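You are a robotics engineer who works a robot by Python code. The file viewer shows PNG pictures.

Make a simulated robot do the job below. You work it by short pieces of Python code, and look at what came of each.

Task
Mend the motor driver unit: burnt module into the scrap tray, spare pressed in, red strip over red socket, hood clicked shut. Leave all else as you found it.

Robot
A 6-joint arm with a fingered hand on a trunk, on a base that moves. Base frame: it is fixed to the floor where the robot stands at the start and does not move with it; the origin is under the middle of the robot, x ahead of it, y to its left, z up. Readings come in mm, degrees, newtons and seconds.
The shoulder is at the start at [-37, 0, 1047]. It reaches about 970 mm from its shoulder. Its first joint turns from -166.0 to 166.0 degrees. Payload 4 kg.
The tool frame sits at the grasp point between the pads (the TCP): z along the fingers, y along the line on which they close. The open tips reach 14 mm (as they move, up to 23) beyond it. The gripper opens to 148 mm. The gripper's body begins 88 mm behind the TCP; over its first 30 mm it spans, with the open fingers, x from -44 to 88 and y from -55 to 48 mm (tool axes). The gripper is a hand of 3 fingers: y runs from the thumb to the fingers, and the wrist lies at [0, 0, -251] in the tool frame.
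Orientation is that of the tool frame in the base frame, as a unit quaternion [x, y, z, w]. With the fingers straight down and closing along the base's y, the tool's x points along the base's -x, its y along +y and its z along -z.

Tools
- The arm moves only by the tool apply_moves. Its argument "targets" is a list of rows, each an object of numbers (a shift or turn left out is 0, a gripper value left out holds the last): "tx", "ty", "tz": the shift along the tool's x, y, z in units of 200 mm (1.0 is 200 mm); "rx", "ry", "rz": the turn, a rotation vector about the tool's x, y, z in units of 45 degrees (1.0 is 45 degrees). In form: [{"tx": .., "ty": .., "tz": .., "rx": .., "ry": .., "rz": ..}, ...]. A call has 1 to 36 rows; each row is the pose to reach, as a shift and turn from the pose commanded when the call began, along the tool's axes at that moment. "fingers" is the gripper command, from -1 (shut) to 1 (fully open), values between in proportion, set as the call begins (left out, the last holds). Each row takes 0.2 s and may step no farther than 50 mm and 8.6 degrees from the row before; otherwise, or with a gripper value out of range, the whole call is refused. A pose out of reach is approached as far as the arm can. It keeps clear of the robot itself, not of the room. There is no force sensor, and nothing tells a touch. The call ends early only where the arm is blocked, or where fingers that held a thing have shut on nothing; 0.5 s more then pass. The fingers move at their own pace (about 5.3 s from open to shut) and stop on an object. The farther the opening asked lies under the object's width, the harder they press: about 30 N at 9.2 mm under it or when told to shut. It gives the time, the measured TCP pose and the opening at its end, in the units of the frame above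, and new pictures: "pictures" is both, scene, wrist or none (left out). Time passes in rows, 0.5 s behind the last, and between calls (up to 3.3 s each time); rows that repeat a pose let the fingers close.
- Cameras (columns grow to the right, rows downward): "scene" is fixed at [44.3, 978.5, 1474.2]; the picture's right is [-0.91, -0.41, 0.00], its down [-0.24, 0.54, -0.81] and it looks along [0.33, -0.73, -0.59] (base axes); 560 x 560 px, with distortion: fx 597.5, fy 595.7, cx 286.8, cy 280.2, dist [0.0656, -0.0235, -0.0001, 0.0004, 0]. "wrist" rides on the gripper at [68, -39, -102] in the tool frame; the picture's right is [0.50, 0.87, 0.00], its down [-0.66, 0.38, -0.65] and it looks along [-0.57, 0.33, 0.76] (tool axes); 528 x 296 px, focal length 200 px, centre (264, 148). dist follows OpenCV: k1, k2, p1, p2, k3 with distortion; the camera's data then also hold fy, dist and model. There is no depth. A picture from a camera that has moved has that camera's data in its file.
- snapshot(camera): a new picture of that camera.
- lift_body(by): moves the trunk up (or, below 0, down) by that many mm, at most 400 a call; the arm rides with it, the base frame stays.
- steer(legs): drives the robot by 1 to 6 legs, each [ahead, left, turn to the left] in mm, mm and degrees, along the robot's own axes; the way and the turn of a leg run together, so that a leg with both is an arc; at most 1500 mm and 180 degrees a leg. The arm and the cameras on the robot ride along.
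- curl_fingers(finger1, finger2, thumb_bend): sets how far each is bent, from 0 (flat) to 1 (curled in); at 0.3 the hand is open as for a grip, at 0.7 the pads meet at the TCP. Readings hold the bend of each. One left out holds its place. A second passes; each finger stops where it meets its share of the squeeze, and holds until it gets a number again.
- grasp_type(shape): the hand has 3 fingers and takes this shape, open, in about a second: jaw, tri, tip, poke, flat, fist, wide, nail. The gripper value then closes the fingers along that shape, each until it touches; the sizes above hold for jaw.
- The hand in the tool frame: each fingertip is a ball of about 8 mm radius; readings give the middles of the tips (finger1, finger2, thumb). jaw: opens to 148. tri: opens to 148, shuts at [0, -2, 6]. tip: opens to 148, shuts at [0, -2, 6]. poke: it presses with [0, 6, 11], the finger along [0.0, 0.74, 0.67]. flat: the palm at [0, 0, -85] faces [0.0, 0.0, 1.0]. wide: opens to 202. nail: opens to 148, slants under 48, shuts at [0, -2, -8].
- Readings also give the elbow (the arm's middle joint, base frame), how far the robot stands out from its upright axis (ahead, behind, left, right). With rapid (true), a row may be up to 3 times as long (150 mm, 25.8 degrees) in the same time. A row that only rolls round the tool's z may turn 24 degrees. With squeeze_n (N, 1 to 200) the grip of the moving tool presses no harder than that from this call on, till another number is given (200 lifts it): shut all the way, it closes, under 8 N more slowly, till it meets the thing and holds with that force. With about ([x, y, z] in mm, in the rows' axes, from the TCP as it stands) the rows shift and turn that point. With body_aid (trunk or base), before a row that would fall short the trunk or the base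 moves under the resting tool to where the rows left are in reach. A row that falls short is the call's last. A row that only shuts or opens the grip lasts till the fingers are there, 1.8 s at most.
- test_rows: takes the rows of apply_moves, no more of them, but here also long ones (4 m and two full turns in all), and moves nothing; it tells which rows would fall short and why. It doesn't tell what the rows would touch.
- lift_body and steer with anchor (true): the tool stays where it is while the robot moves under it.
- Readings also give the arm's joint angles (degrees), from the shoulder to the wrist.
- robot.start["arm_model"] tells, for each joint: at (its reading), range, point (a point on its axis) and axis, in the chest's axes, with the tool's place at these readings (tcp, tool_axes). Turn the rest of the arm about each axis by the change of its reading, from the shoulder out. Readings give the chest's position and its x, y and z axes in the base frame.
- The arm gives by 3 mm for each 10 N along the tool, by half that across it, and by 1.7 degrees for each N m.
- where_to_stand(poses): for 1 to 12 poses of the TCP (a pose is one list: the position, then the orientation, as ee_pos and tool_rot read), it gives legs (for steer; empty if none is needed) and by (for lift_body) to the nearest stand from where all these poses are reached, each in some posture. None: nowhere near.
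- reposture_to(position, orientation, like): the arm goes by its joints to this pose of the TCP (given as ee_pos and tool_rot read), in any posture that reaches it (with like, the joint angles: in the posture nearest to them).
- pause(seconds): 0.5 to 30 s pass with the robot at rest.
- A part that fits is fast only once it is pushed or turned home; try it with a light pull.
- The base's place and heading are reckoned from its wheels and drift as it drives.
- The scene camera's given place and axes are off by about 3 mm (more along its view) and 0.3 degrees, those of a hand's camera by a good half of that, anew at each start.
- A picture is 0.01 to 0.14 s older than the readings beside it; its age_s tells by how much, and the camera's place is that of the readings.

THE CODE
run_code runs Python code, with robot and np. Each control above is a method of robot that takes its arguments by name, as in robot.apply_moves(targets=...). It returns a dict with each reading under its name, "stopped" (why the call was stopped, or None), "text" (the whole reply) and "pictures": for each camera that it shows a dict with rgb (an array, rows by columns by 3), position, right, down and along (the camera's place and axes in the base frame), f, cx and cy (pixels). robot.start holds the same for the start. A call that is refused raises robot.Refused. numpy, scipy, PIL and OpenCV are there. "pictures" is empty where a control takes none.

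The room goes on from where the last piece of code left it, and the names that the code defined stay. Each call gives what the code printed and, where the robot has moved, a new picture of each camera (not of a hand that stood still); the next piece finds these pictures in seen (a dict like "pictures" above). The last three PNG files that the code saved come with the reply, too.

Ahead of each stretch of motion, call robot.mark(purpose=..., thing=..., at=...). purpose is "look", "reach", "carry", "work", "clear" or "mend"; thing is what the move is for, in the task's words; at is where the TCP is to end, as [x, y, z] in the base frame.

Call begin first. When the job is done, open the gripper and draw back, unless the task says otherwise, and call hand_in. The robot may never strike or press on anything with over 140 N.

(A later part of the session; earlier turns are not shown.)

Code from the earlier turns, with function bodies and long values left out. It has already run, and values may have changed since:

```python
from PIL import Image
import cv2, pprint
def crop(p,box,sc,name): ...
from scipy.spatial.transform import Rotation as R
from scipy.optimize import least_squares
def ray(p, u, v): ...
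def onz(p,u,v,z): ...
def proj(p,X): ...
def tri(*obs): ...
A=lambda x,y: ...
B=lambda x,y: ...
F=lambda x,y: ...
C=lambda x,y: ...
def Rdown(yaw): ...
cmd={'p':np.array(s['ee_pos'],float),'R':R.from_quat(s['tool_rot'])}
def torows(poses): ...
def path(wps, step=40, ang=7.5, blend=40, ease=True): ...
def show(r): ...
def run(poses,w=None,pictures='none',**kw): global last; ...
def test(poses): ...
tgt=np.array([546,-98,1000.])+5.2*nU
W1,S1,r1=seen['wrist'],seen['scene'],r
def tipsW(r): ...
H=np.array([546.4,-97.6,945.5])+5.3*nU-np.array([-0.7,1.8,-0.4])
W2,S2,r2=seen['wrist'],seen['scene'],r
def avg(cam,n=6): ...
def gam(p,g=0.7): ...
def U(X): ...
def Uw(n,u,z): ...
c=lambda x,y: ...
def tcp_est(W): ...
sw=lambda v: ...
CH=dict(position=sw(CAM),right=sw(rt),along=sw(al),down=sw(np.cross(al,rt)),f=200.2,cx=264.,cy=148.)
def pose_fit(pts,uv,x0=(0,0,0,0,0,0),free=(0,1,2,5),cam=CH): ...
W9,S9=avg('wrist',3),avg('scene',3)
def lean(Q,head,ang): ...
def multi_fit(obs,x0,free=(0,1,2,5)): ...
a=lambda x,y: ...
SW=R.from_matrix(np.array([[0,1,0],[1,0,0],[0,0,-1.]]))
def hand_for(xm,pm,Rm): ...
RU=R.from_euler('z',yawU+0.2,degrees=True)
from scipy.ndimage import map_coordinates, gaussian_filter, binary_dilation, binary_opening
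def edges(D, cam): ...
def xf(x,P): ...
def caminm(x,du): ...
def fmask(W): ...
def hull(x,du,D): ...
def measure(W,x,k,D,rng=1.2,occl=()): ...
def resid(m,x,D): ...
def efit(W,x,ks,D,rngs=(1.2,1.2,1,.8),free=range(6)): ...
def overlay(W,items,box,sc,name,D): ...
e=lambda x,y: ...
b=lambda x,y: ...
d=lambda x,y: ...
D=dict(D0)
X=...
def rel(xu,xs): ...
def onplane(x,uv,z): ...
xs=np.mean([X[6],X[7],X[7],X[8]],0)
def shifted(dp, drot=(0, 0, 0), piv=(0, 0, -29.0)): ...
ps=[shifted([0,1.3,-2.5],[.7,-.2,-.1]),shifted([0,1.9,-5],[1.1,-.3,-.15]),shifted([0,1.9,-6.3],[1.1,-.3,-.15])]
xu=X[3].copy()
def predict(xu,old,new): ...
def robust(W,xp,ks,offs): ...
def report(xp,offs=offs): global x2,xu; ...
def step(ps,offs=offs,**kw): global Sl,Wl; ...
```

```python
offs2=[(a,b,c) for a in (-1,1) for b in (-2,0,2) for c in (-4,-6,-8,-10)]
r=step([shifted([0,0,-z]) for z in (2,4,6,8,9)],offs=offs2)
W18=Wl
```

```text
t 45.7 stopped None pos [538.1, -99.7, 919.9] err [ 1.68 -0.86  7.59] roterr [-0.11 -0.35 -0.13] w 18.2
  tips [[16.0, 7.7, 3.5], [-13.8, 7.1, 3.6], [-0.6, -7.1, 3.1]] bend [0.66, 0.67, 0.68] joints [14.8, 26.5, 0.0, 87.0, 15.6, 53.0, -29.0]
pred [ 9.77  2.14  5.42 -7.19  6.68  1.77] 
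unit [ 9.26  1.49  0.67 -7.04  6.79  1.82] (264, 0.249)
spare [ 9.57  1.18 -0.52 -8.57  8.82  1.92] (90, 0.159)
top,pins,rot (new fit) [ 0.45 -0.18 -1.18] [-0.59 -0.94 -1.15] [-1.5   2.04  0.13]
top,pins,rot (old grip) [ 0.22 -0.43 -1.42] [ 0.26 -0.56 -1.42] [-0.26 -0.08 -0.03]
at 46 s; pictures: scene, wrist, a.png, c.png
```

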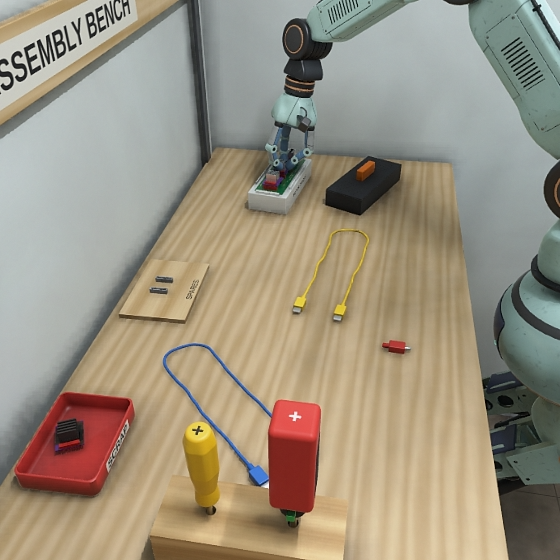

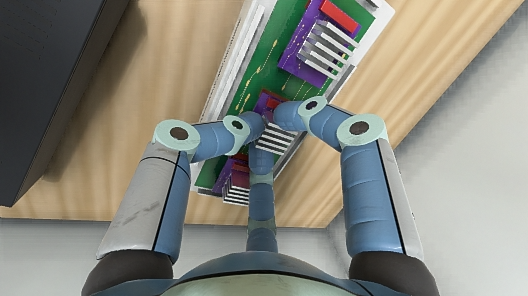

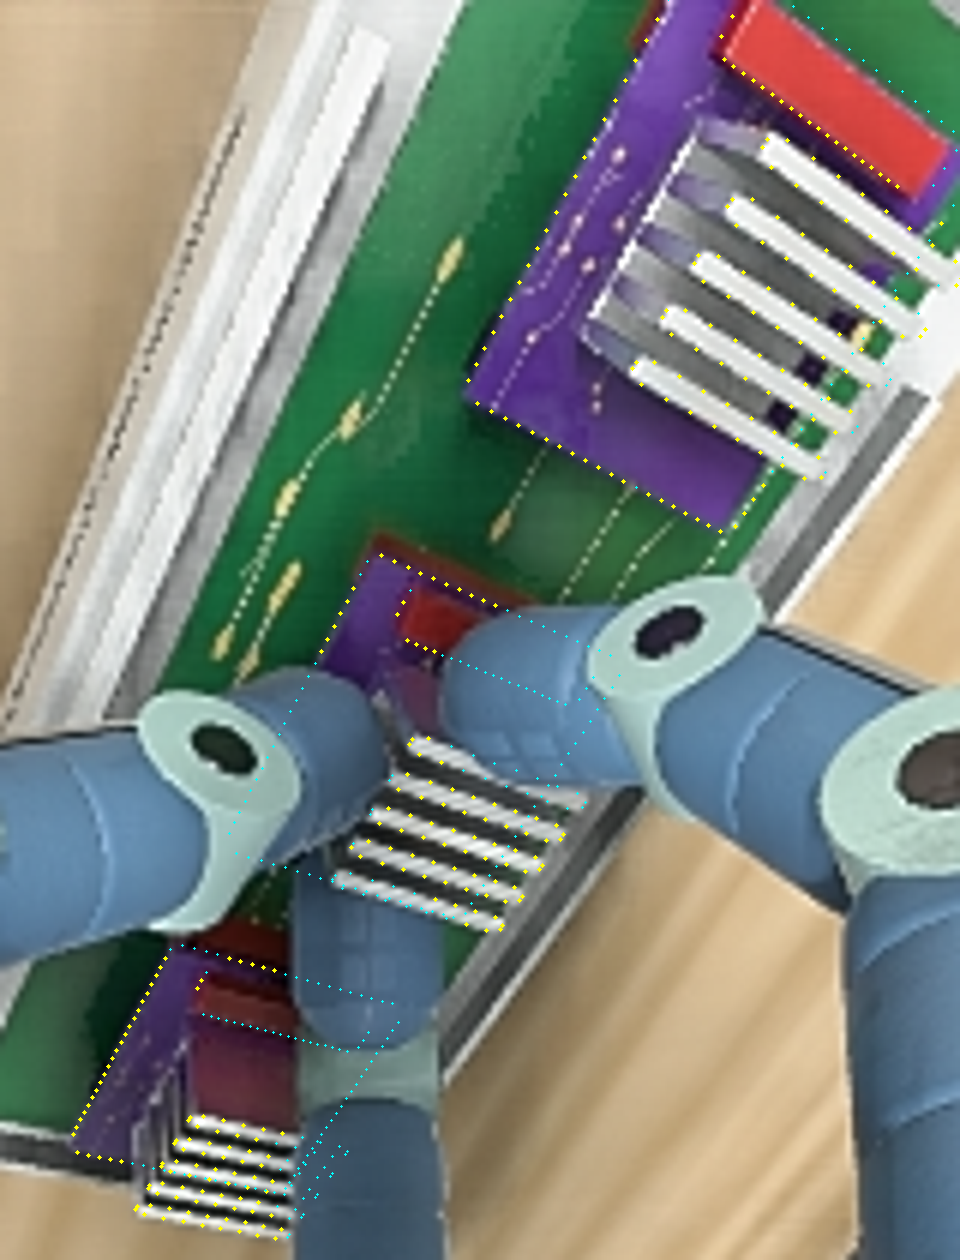

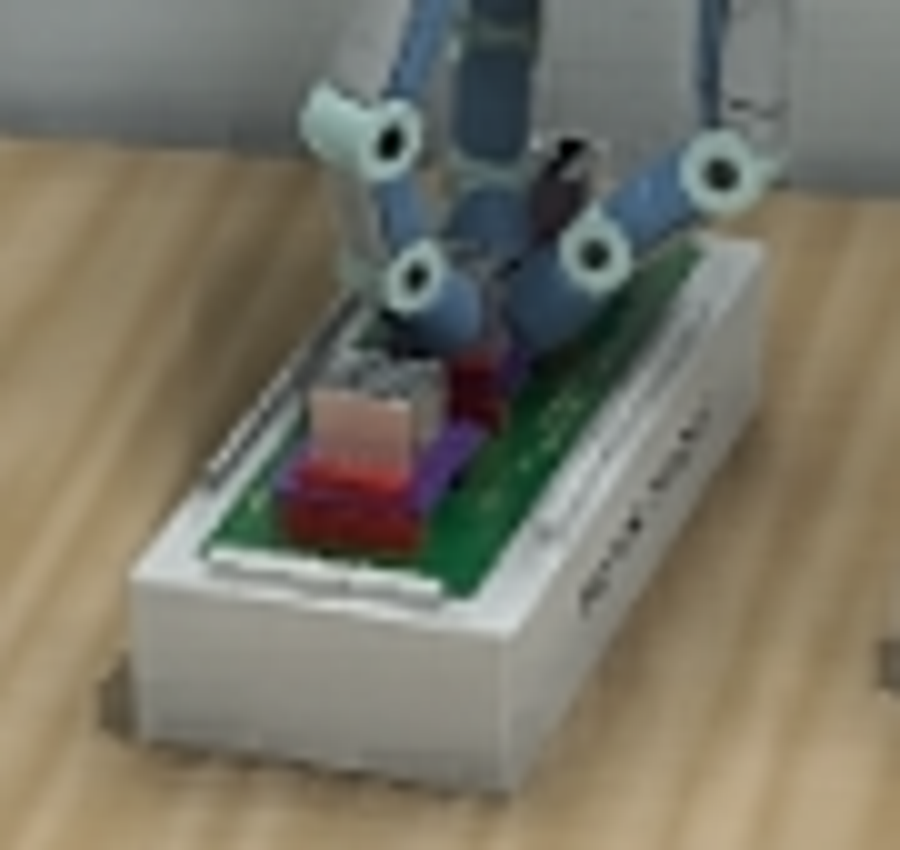

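```python
print(cmd['p'])
offs3=[(a,b,c) for a in (0,1.5) for b in (-1,1,2.5) for c in (6,8,10)]
r=step([shifted([0,0,z]) for z in (4,7.5,9.5,10.3)],offs=offs3)
W19=Wl
```

```text
[536.42 -98.84 912.31]
t 46.7 stopped None pos [538.2, -99.1, 920.1] err [ 1.78 -0.26 -2.51] roterr [-0.22  0.21 -0.09] w 18.7
  tips [[16.0, 7.7, 3.5], [-13.8, 7.1, 3.6], [0.6, -8.4, 3.0]] bend [0.66, 0.67, 0.68] joints [14.7, 26.5, 0.0, 86.7, 15.2, 53.6, -28.6]
pred [ 7.96  0.09 -9.45 -7.04  6.79  1.82] 
unit [ 8.68  1.13  0.03 -7.09  6.22  1.82] (272, 0.26)
spare [ 9.59  0.66 -0.96 -8.07  9.15  1.52] (92, 0.195)
top,pins,rot (new fit) [ 1.01 -0.38 -0.94] [-0.49 -0.85 -0.9 ] [-0.92  2.95 -0.17]
top,pins,rot (old grip) [ 0.72 -0.18 -0.68] [ 0.48 -0.28 -0.68] [-0.2   0.48  0.01]
at 47 s; pictures: scene, wrist, a.png, c.png
```

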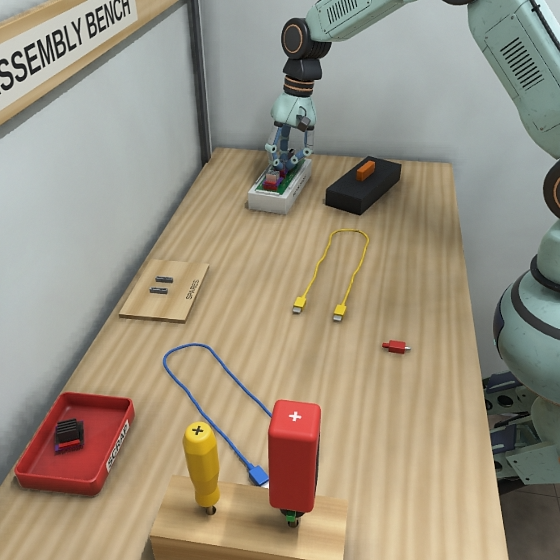

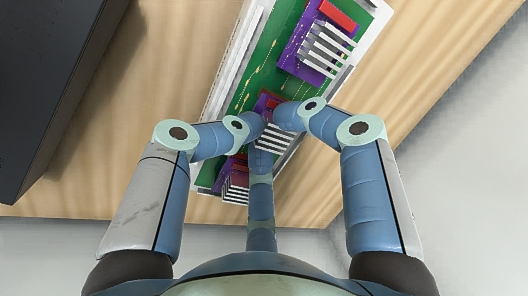

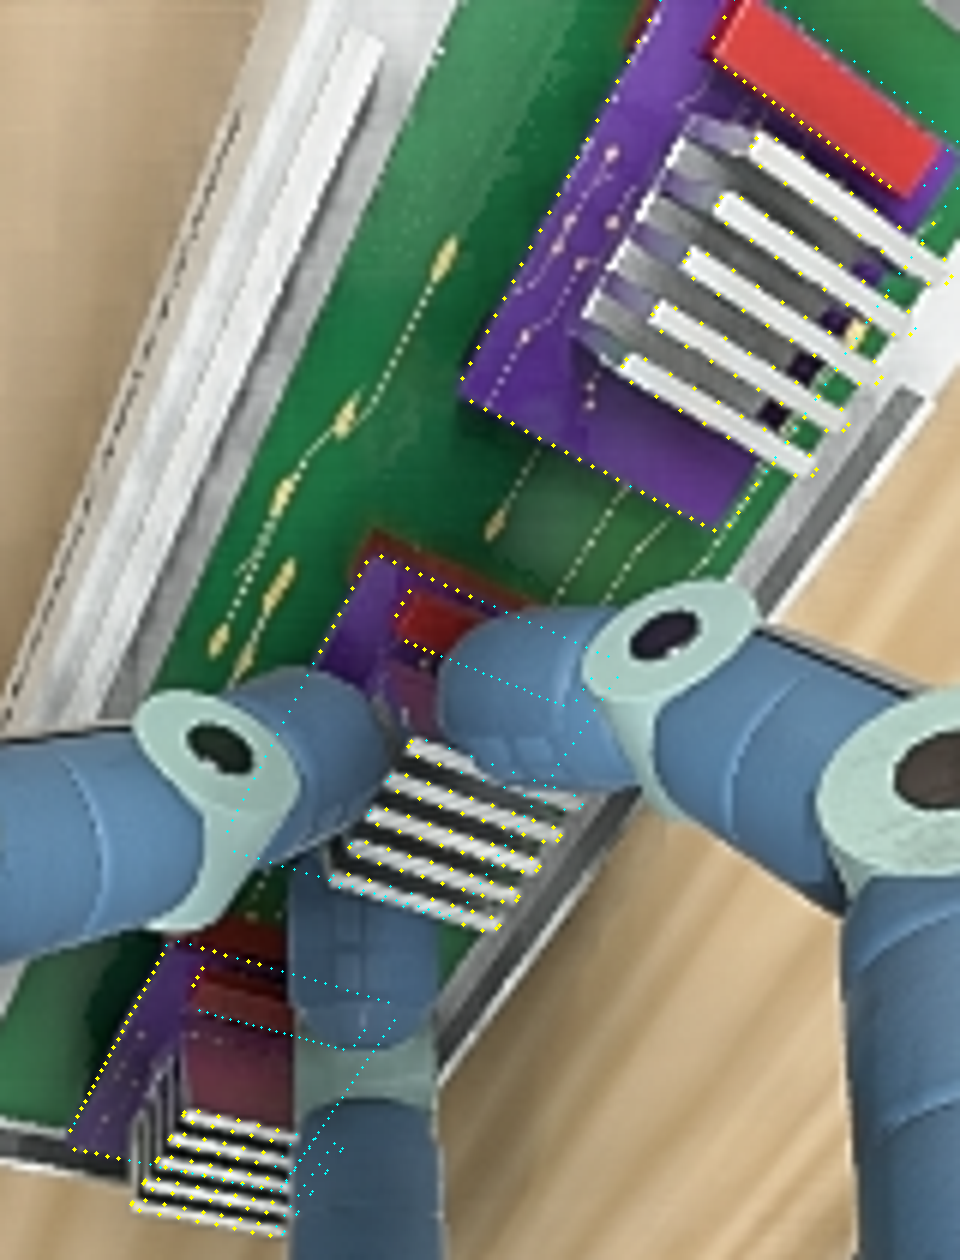

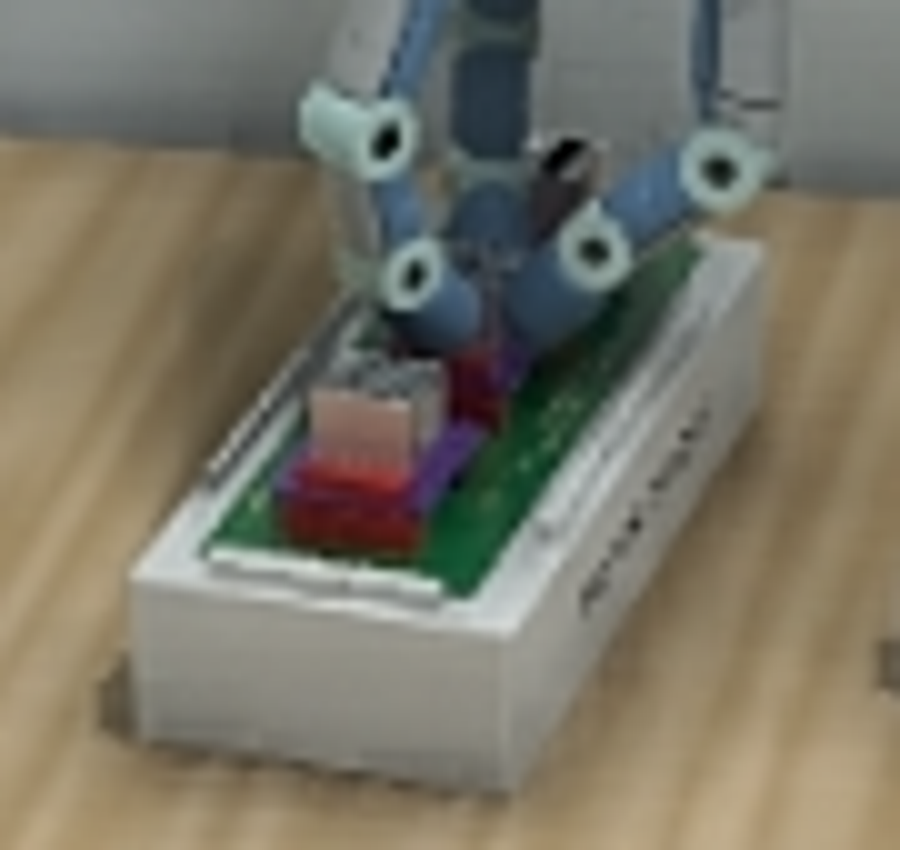

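```python
robot.mark(purpose='clear',thing='spare module',at=(cmd['p']+[0,0,50]).tolist())
r=step([shifted([0,0,-2])]*2,offs=[(a,b,c) for a in (-1,0.5) for b in (-1,1) for c in (-3,-1)],w=33)
W20=Wl
crop(W20,(204,80,324,200),9,'b.png')
```

```text
t 47.5 stopped None pos [538.0, -97.3, 921.4] err [1.58 1.54 0.79] roterr [ 0.02 -0.02 -0.02] w 31.5
  tips [[21.8, 11.8, 5.5], [-19.0, 10.9, 3.4], [-0.4, -18.4, 3.9]] bend [0.61, 0.63, 0.63] joints [14.7, 26.4, 0.0, 86.9, 15.5, 53.5, -28.8]
pred [ 8.93  1.4   1.99 -7.09  6.22  1.82] 
unit [ 9.26 -0.15 -0.39 -7.33  6.59  1.8 ] (277, 0.254)
spare [ 9.41 -0.64 -1.14 -7.83  6.82  2.16] (121, 0.169)
top,pins,rot (new fit) [ 0.22 -0.4  -0.79] [ 0.11 -0.66 -0.79] [-0.51  0.22  0.35]
top,pins,rot (old grip) [ 0.13  1.06 -0.16] [ 0.07  1.07 -0.16] [0.02 0.11 0.02]
at 47 s; pictures: scene, wrist, a.png, c.png, b.png
```

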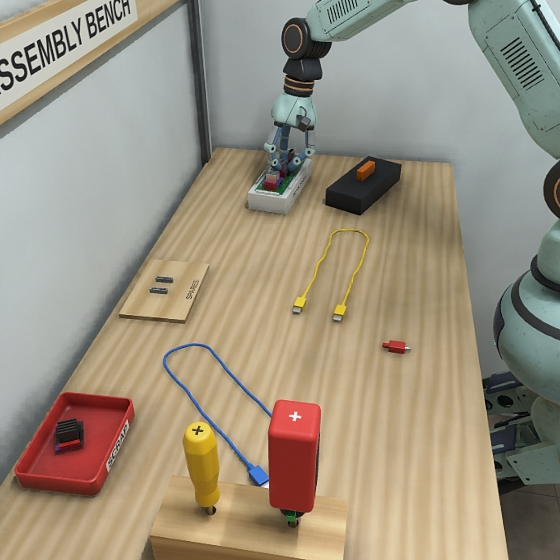

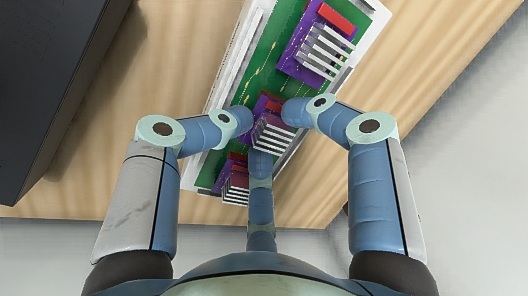

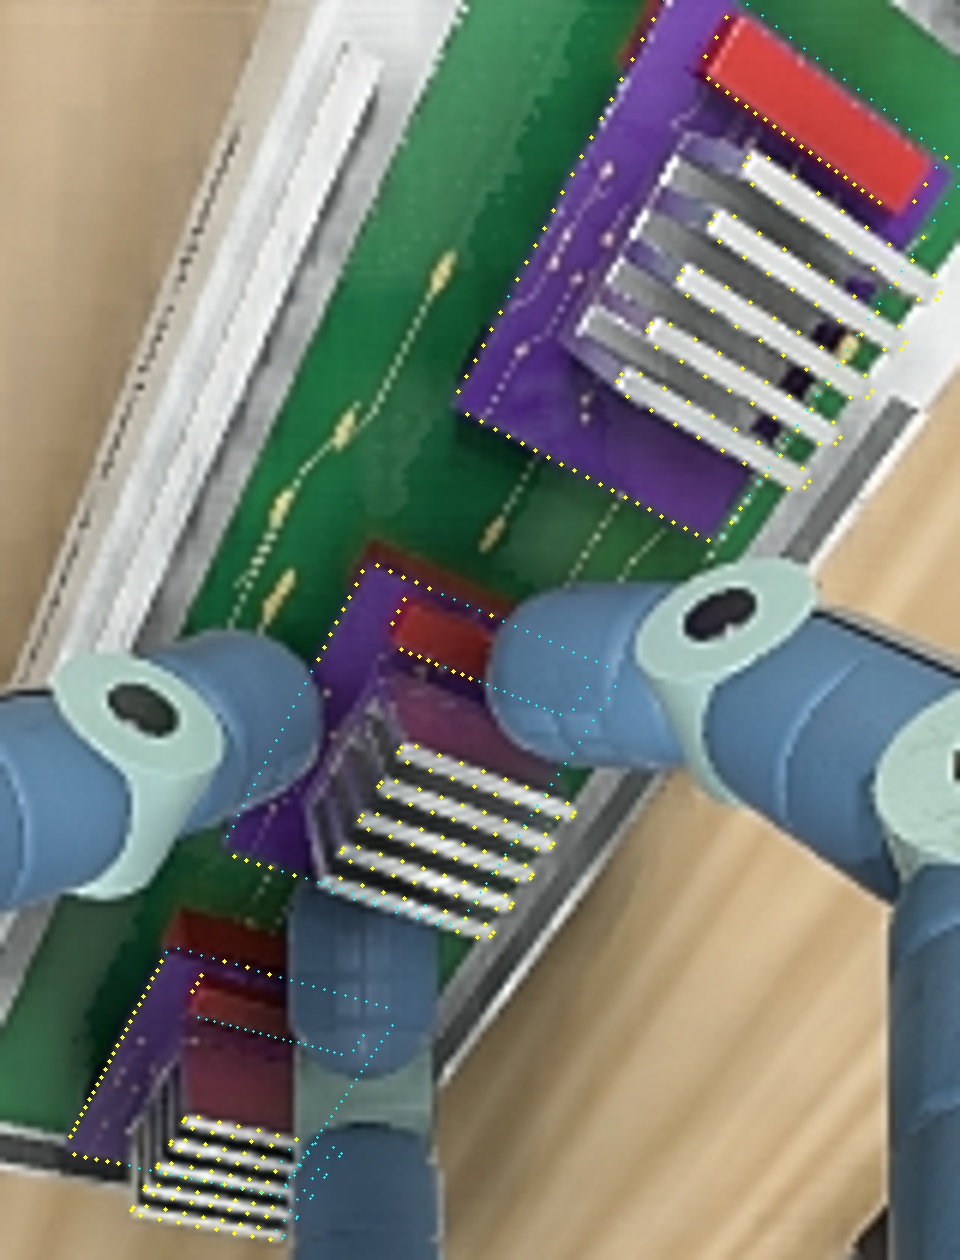

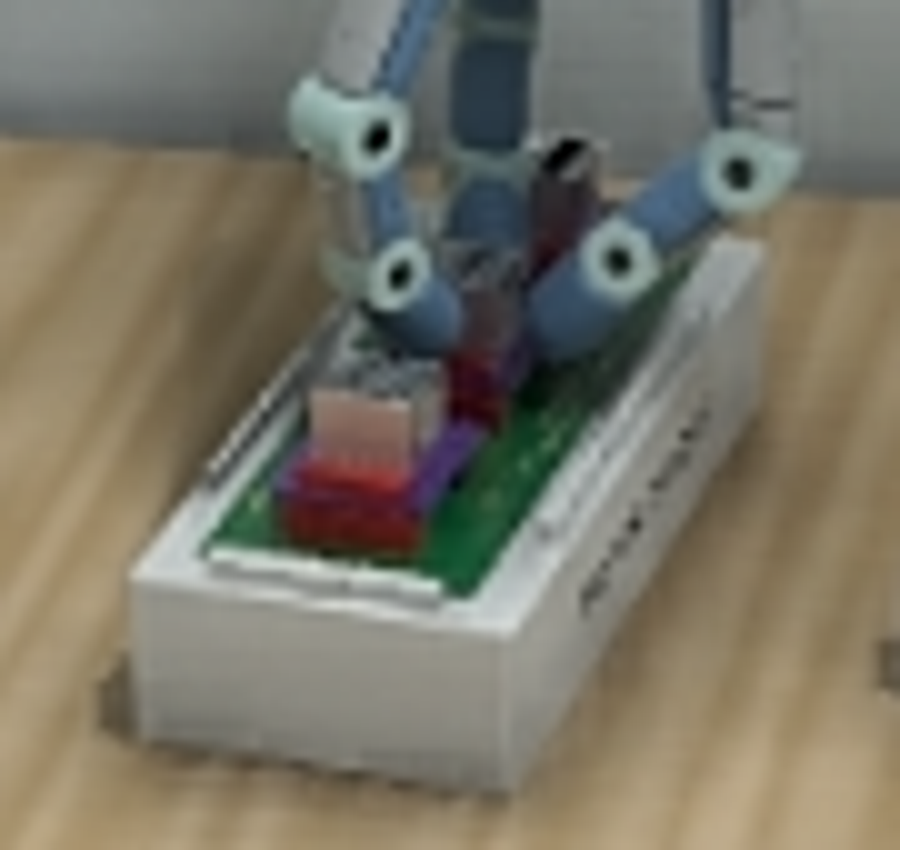

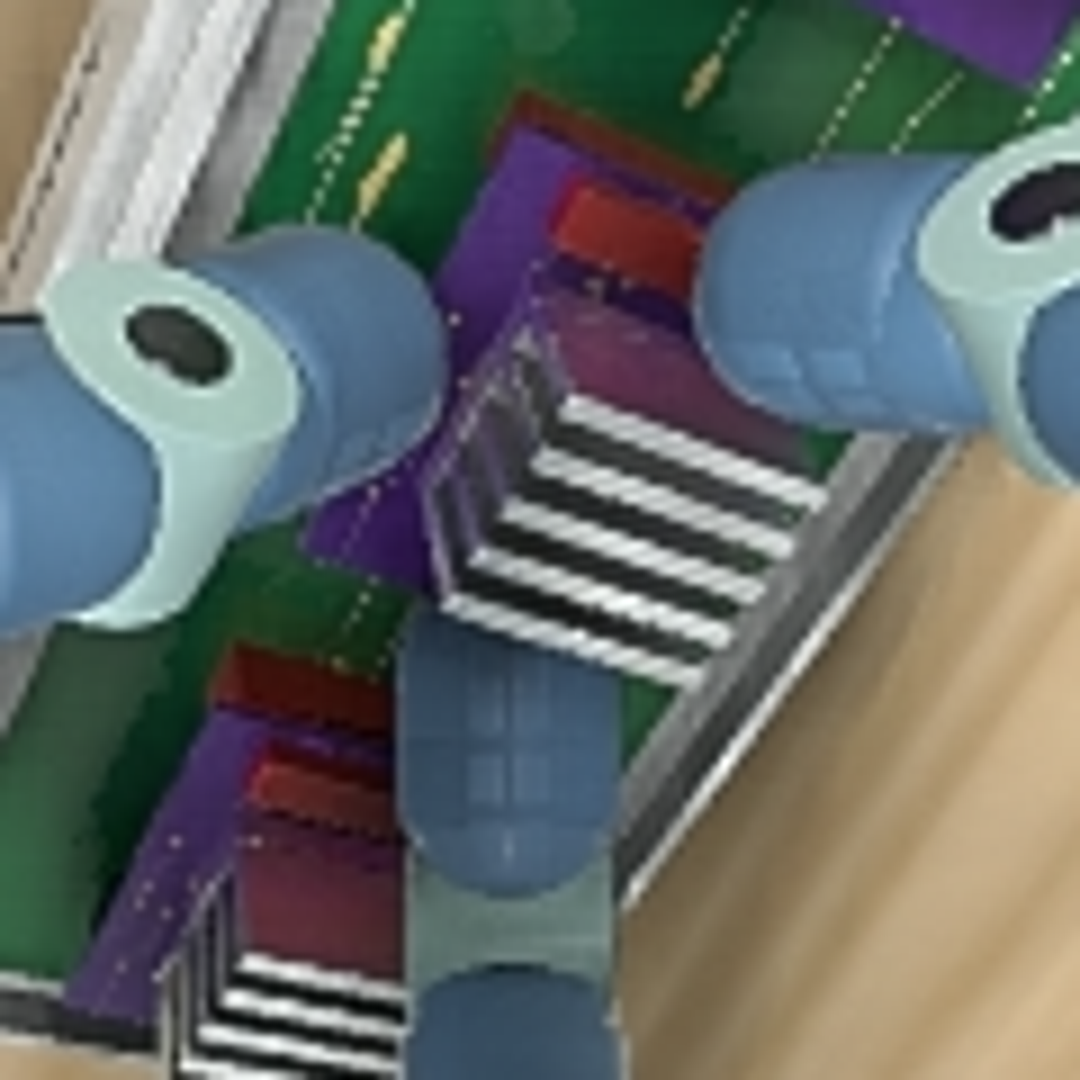

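```python
crop(Sl,(315,145,415,225),12,'a.png'); crop(W9,(0,0,180,160),6,'b.png')
```

```text
at 47 s; pictures: a.png, b.png
```

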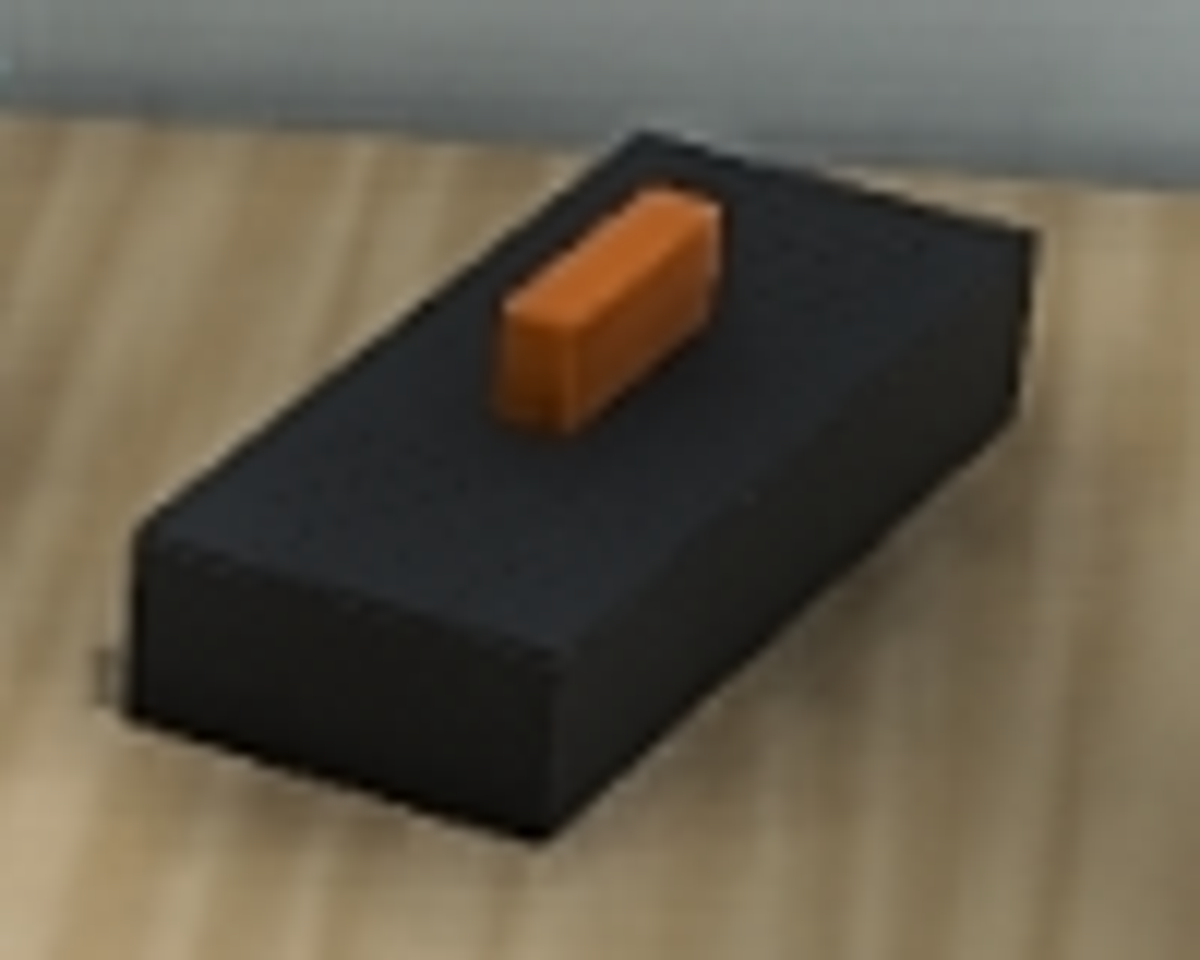

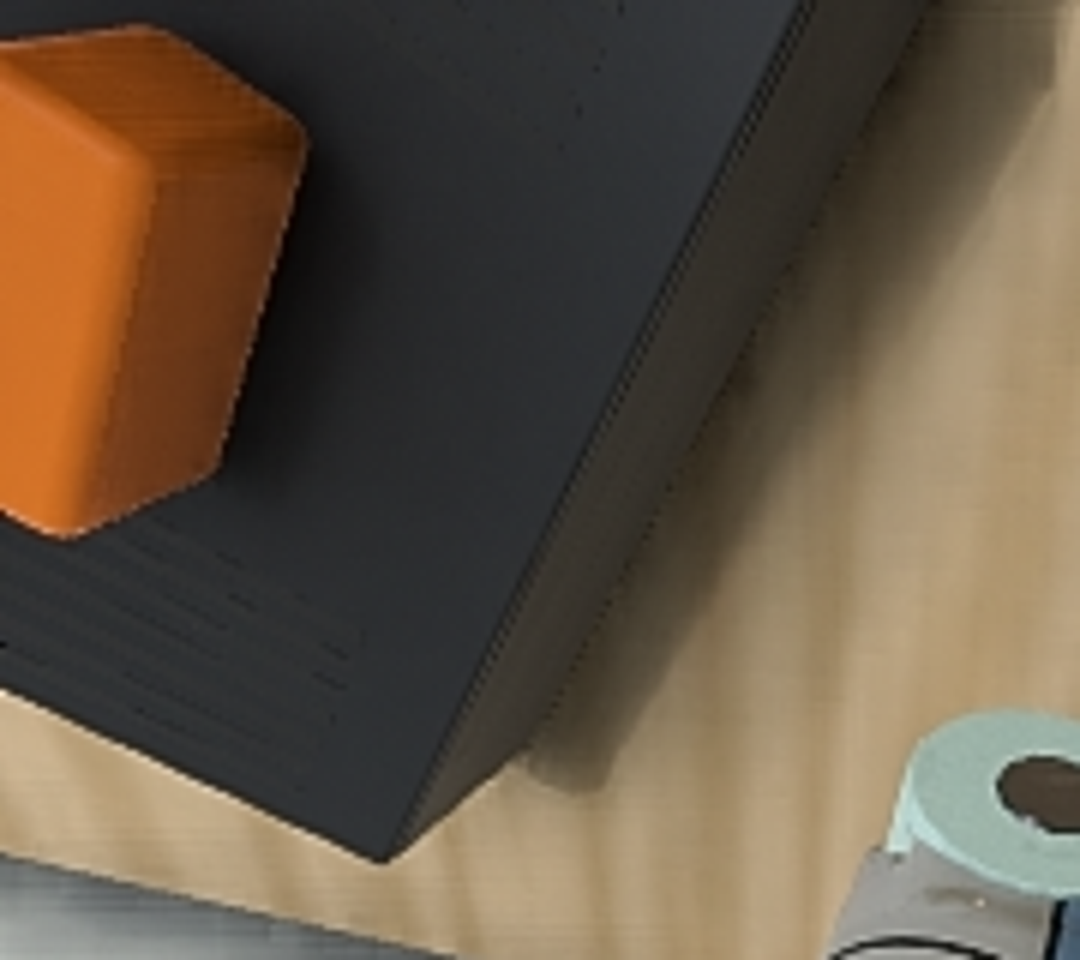

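```python
a=lambda x,y:(315+x/12,145+y/12)
ob=[(Sl,(42,98,0),a(133,530)),(Sl,(-42,98,0),a(560,658)),(Sl,(-42,-98,0),a(1042,230)),(Sl,(42,-98,0),a(640,130)),(Sl,(42,98,-38),a(122,715)),(Sl,(-42,98,-38),a(545,847)),
    (W9,(42,-98,0),(384/6,865/6)),(W9,(42,-98,-38),(528/6,748/6)),(W9,(8,30,0),(312/6,130/6)),(W9,(8,-30,22),(68/6,546/6))]
hx,er=multi_fit(ob,[382,-172,888,0,0,-10]); print(hx,er)
yawH=hx[5]; RHd=Rdown(yawH); nH=RHd.apply([0,1,0])
HG=np.r_[hx[:2],907.5]+5.0*nH
robot.mark(purpose='reach',thing='hood',at=HG.tolist())
up=cmd['p']+[0,0,34]
r=run(path([(up,cmd['R']),(up+[-30,-10,30],Rdown(4)),(HG+[0,0,72],RHd),(HG+[0,0,28],RHd)],step=32,blend=20),w=38)
W21,S21=avg('wrist',3),avg('scene',4); crop(W21,(0,0,528,296),3,'a.png'); crop(S21,(240,145,320,220),12,'c.png')
```

```text
[ 378.76 -172.48  887.05    0.      0.     -8.25] 0.8372111167536294
t 50.0 stopped None pos [383.0, -172.2, 935.4] err [-0.71  1.   -0.1 ] roterr [-0.14  0.34  0.14] w 38.1
  tips [[22.7, 12.3, 6.2], [-23.8, 14.0, 5.6], [-0.7, -27.2, 5.9]] bend [0.6, 0.59, 0.59] joints [23.8, 11.4, 0.0, 109.8, 5.3, 49.6, -18.8]
at 50 s; pictures: scene, wrist, a.png, c.png
```

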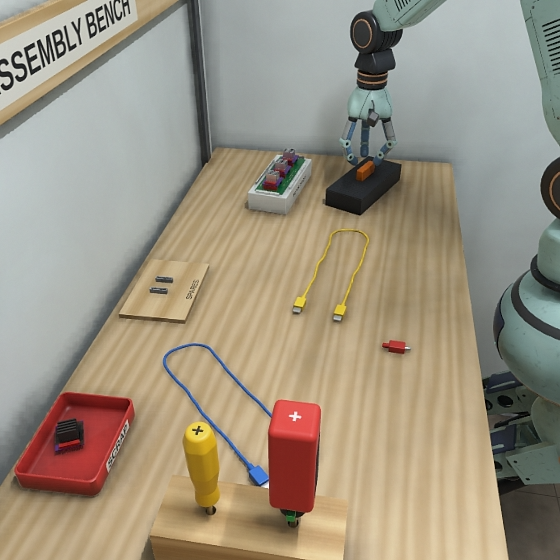

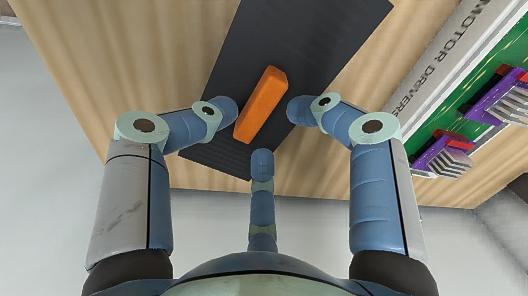

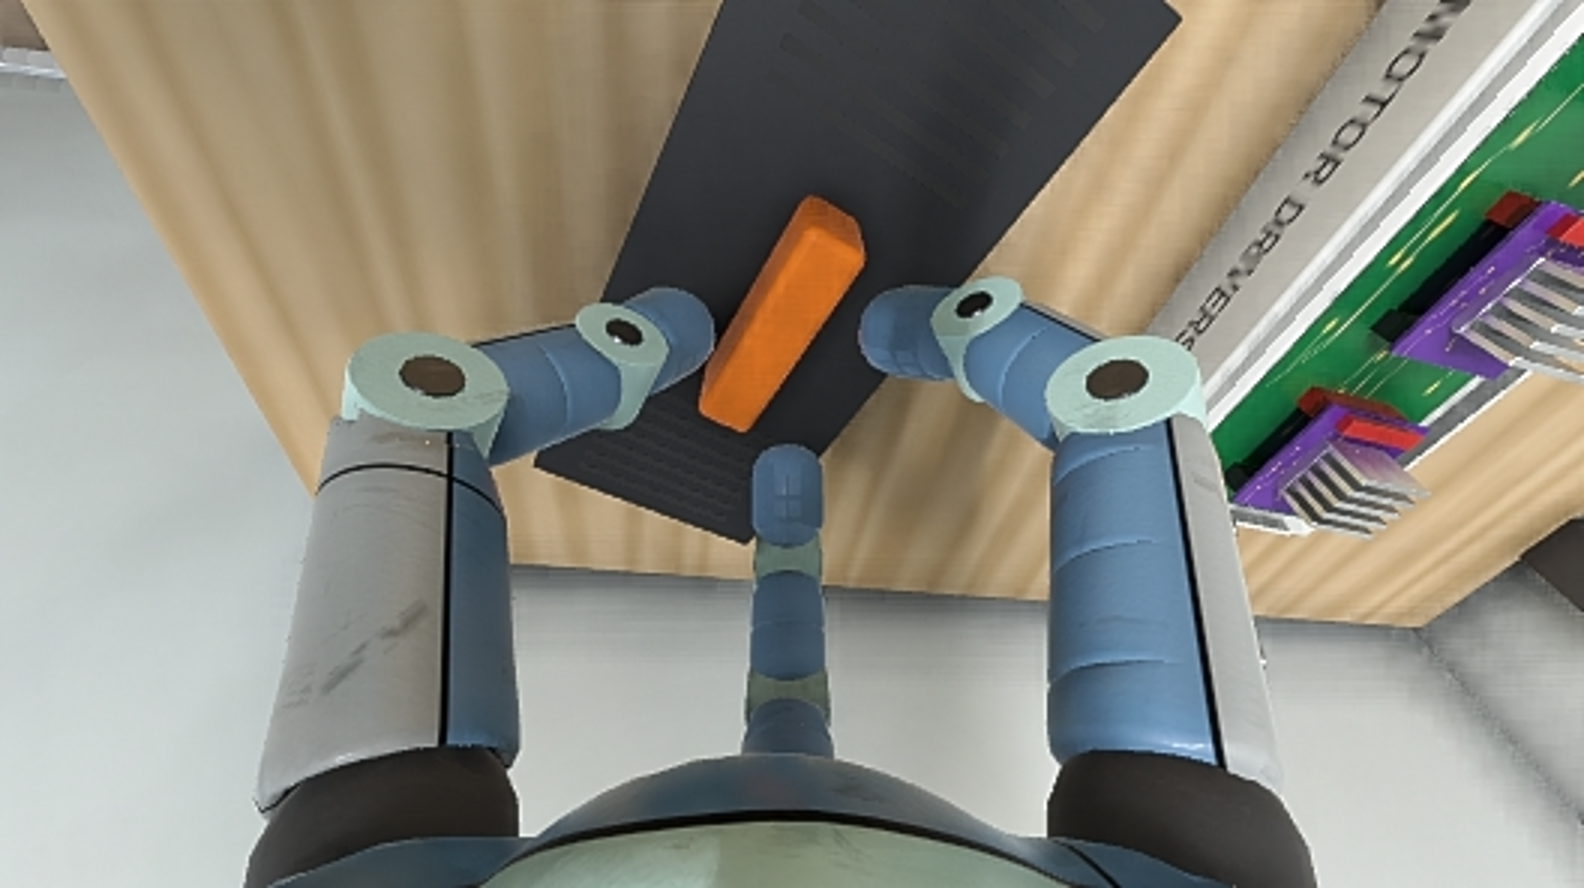

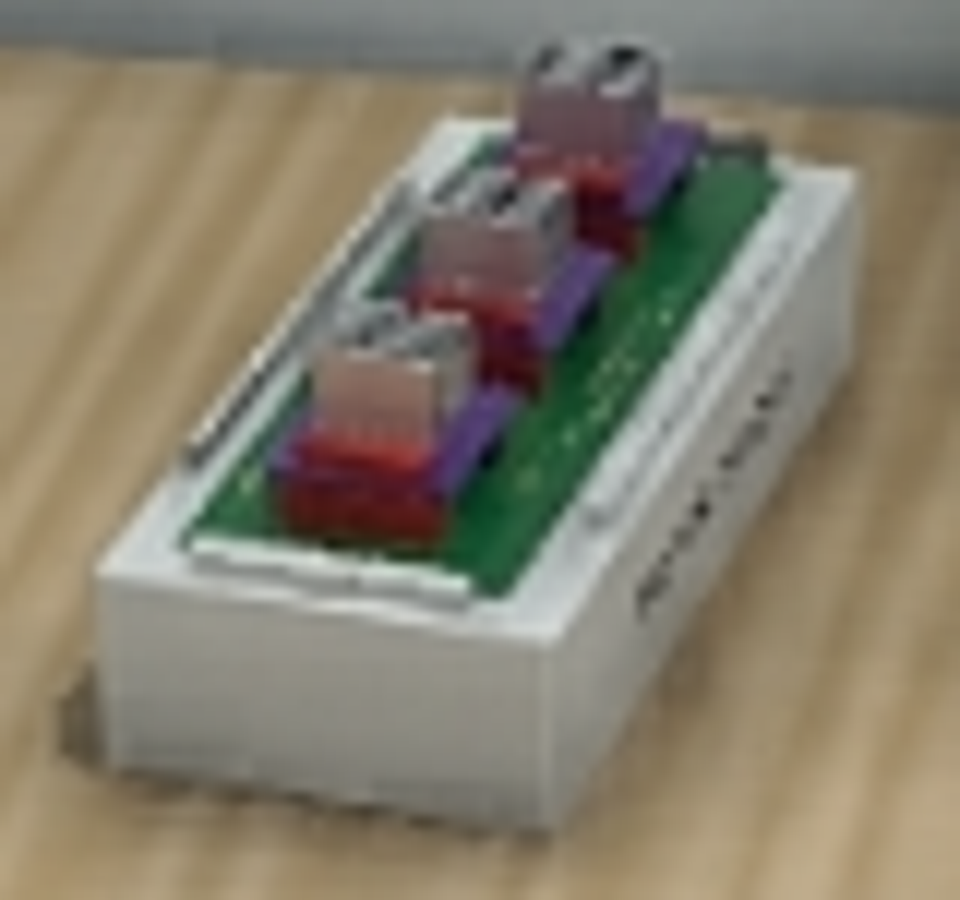

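```python
HD=dict(a=42.,b=97.5)
def hedges(HD):
    a,b=HD['a'],HD['b'];Pp=[];Dd=[]
    for p,q,k in [((-a,-b+2,0),(-a,b-2,0),70),((a,-b+2,0),(a,b-2,0),70),((-a+2,-b,0),(a-2,-b,0),40),((-a+2,b,0),(a-1.5,b,0),60)]:
        p=np.array(p,float);q=np.array(q,float)
        for t in np.linspace(0,1,k): Pp.append(p+t*(q-p));Dd.append((q-p)/np.linalg.norm(q-p))
    return np.array(Pp),np.array(Dd)
def hmeasure(W,x,rng):
    P,T_=hedges(HD); q=proj(CH,xf(x,P)); t=proj(CH,xf(x,P+.1*T_))-q; t/=np.linalg.norm(t,axis=1)[:,None]; nn=np.c_[-t[:,1],t[:,0]]
    c=proj(CH,xf(x,np.zeros((1,3))))[0]; nn*=np.sign(np.sum((q-c)*nn,1))[:,None]
    sm=[gaussian_filter(W['rgb'][...,c].astype(float),.5) for c in range(3)]
    ss=np.arange(-rng-.3,rng+.31,.05); XY=q[:,None,:]+ss[None,:,None]*nn[:,None,:]-.5
    prof=map_coordinates(sm[0],[XY[...,1],XY[...,0]],order=3,mode='nearest')
    g=prof[:,12:]-prof[:,:-12]; j=g.argmax(1); z=q+ss[6:-6][j][:,None]*nn
    col=lambda Z:np.stack([map_coordinates(c,[Z[:,1]-.5,Z[:,0]-.5],order=1,mode='nearest') for c in sm],-1)
    ci,co=col(z-2.5*nn),col(z+2.5*nn)
    ok=(j>0)&(j<g.shape[1]-1)&(g.max(1)>12)&(z[:,1]>2)&(ci.max(1)<95)&(co[:,0]>co[:,2]+20)
    return ok,z[ok],nn[ok]
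def hfit(W,x,rngs=(8,4,2,1.2),free=range(6),name=None):
    x=np.array(x,float);free=list(free)
    for rg in rngs:
        ok,z,nn=hmeasure(W,x,rg);P=hedges(HD)[0]
        def f(y):
            v=x.copy();v[free]=y;return np.sum((proj(CH,xf(v,P[ok]))-z)*nn,1)
        o=least_squares(f,x[free],loss='soft_l1',f_scale=.3);x[free]=o.x
    if name:
        im=np.array(Image.fromarray(W['rgb']).resize((1584,888),Image.BICUBIC))
        for p,k in zip(proj(CH,xf(x,P))*3,ok): cv2.circle(im,(int(p[0]),int(p[1])),2,(255,255,0) if k else (0,255,255),-1)
        for p in proj(CH,xf(x,np.array([(i*8,j*30,k) for i in(-1,1) for j in(-1,1) for k in(0,22)],float)))*3: cv2.circle(im,(int(p[0]),int(p[1])),2,(0,255,0),-1)
        Image.fromarray(im).save(name)
    return x,(int(ok.sum()),round(float(np.sqrt(np.mean(o.fun**2))),3))
for b_ in (96,97,98):
    HD['b']=b_
    print(b_,hfit(W21,[-5,0,-47.5,0,0,0]),hfit(W1,[-5,-2,-72,0,0,0]),hfit(W2,[-5,0,-18,0,0,0]),sep='\n')
print(U(tgt),U(H))
```

```text
96
(array([ -3.2 ,  -2.8 , -49.86,  -0.57,   0.32,  -0.48]), (109, 0.638))
(array([ -5.54,  -4.65, -71.48,  -0.11,   0.18,   0.06]), (125, 0.087))
(array([ -6.23,  -2.79, -19.58,  -0.04,  -0.76,   0.06]), (66, 0.075))
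97
(array([ -3.2 ,  -0.76, -49.56,  -0.94,   0.52,  -0.6 ]), (110, 0.216))
(array([ -5.54,  -3.49, -71.44,  -0.19,   0.22,   0.03]), (124, 0.088))
(array([ -6.25,  -1.93, -19.66,  -0.06,  -0.91,   0.03]), (68, 0.077))
98
(array([ -3.11,  -2.05, -50.29,  -0.16,   0.06,  -0.3 ]), (110, 0.118))
(array([ -5.52,  -2.74, -71.5 ,  -0.07,   0.19,   0.06]), (125, 0.086))
(array([ -6.26,  -1.03, -19.68,  -0.05,  -0.99,   0.05]), (66, 0.068))
[   4.75   -0.35 1000.  ] [  5.77  -1.87 945.9 ]
at 50 s; pictures: none, as the robot has not moved
```

```python
uH=RHd.apply([1,0,0])
HG=cmd['p']+2.2*nH-1.7*uH+[0,0,-30.2]; RHd=Rdown(yawH-0.3)
r=run([(HG+[0,0,z],RHd) for z in (23,13,5,1.5,0)])
r=run([(HG,RHd)]*2,w=17,squeeze_n=25)
W22=avg('wrist',3); print(hfit(W22,[-5,0,-20,0,0,0],name='a.png'))
```

```text
t 51.2 stopped None pos [383.9, -175.3, 904.9] err [-1.74 -0.11 -0.4 ] roterr [-0.15  0.17 -0.04] w 38.1
  tips [[22.7, 12.3, 6.2], [-23.8, 14.0, 5.6], [-0.7, -27.2, 5.9]] bend [0.6, 0.59, 0.59] joints [23.8, 14.4, 0.0, 110.9, 5.7, 45.6, -18.8]
t 52.7 stopped None pos [384.3, -175.4, 904.9] err [-1.34 -0.21 -0.4 ] roterr [-0.15  0.17 -0.04] w 21.2
  tips [[5.9, 6.7, 2.0], [-5.7, 7.7, 2.0], [-0.5, -19.6, 5.0]] bend [0.71, 0.71, 0.63] joints [23.8, 14.4, 0.0, 110.9, 5.6, 45.6, -18.8]
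(array([ -5.47,  -0.58, -20.37,   0.12,  -0.85,   0.44]), (103, 0.177))
at 53 s; pictures: scene, wrist, a.png
```

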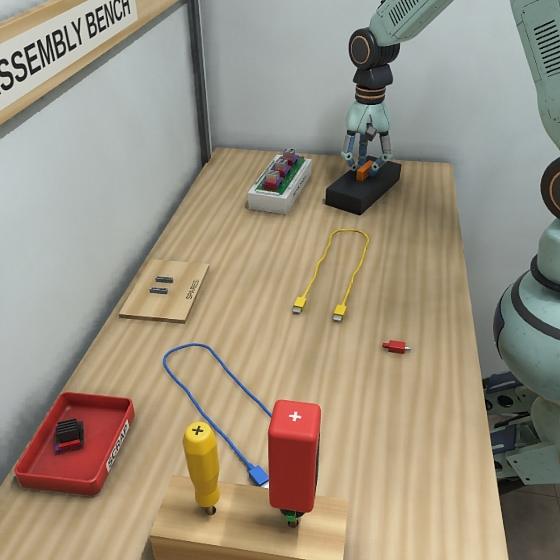

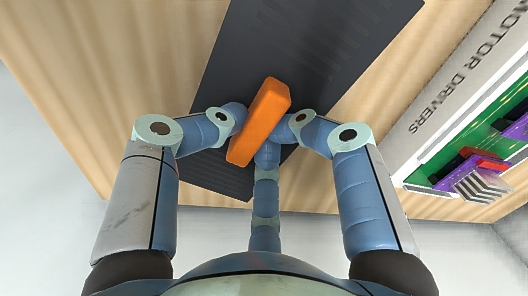

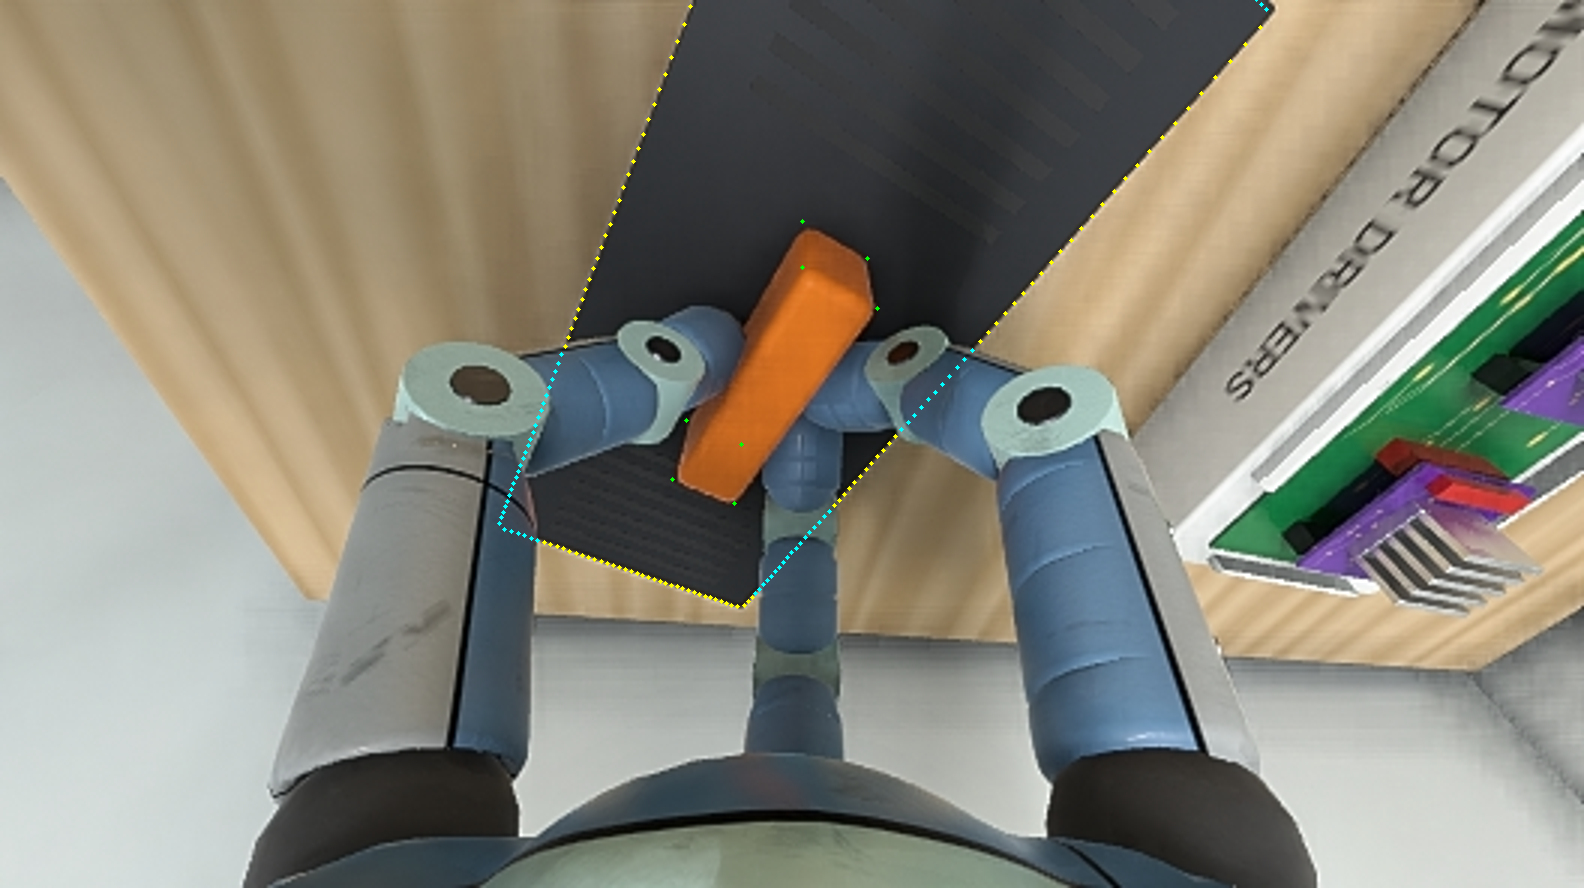

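```python
r=robot.curl_fingers(finger1=0.655,finger2=0.655,thumb_bend=0.665); last=r; show(r)
W23=avg('wrist',3); print(hfit(W23,[-5,0,-20,0,0,0],name='a.png'))
```

```text
t 53.8 stopped None pos [386.1, -174.7, 905.9] err [0.46 0.49 0.6 ] roterr [-0.06  0.25 -0.04] w 20.1
  tips [[20.3, 14.3, 0.2], [-20.0, 15.0, 0.3], [0.2, -13.1, 6.3]] bend [0.63, 0.63, 0.67] joints [23.8, 14.4, 0.0, 110.9, 5.6, 45.5, -18.8]
(array([  1.28,   0.3 , -20.17,  -0.12,   0.08,   0.13]), (106, 0.107))
at 54 s; pictures: scene, wrist, a.png
```

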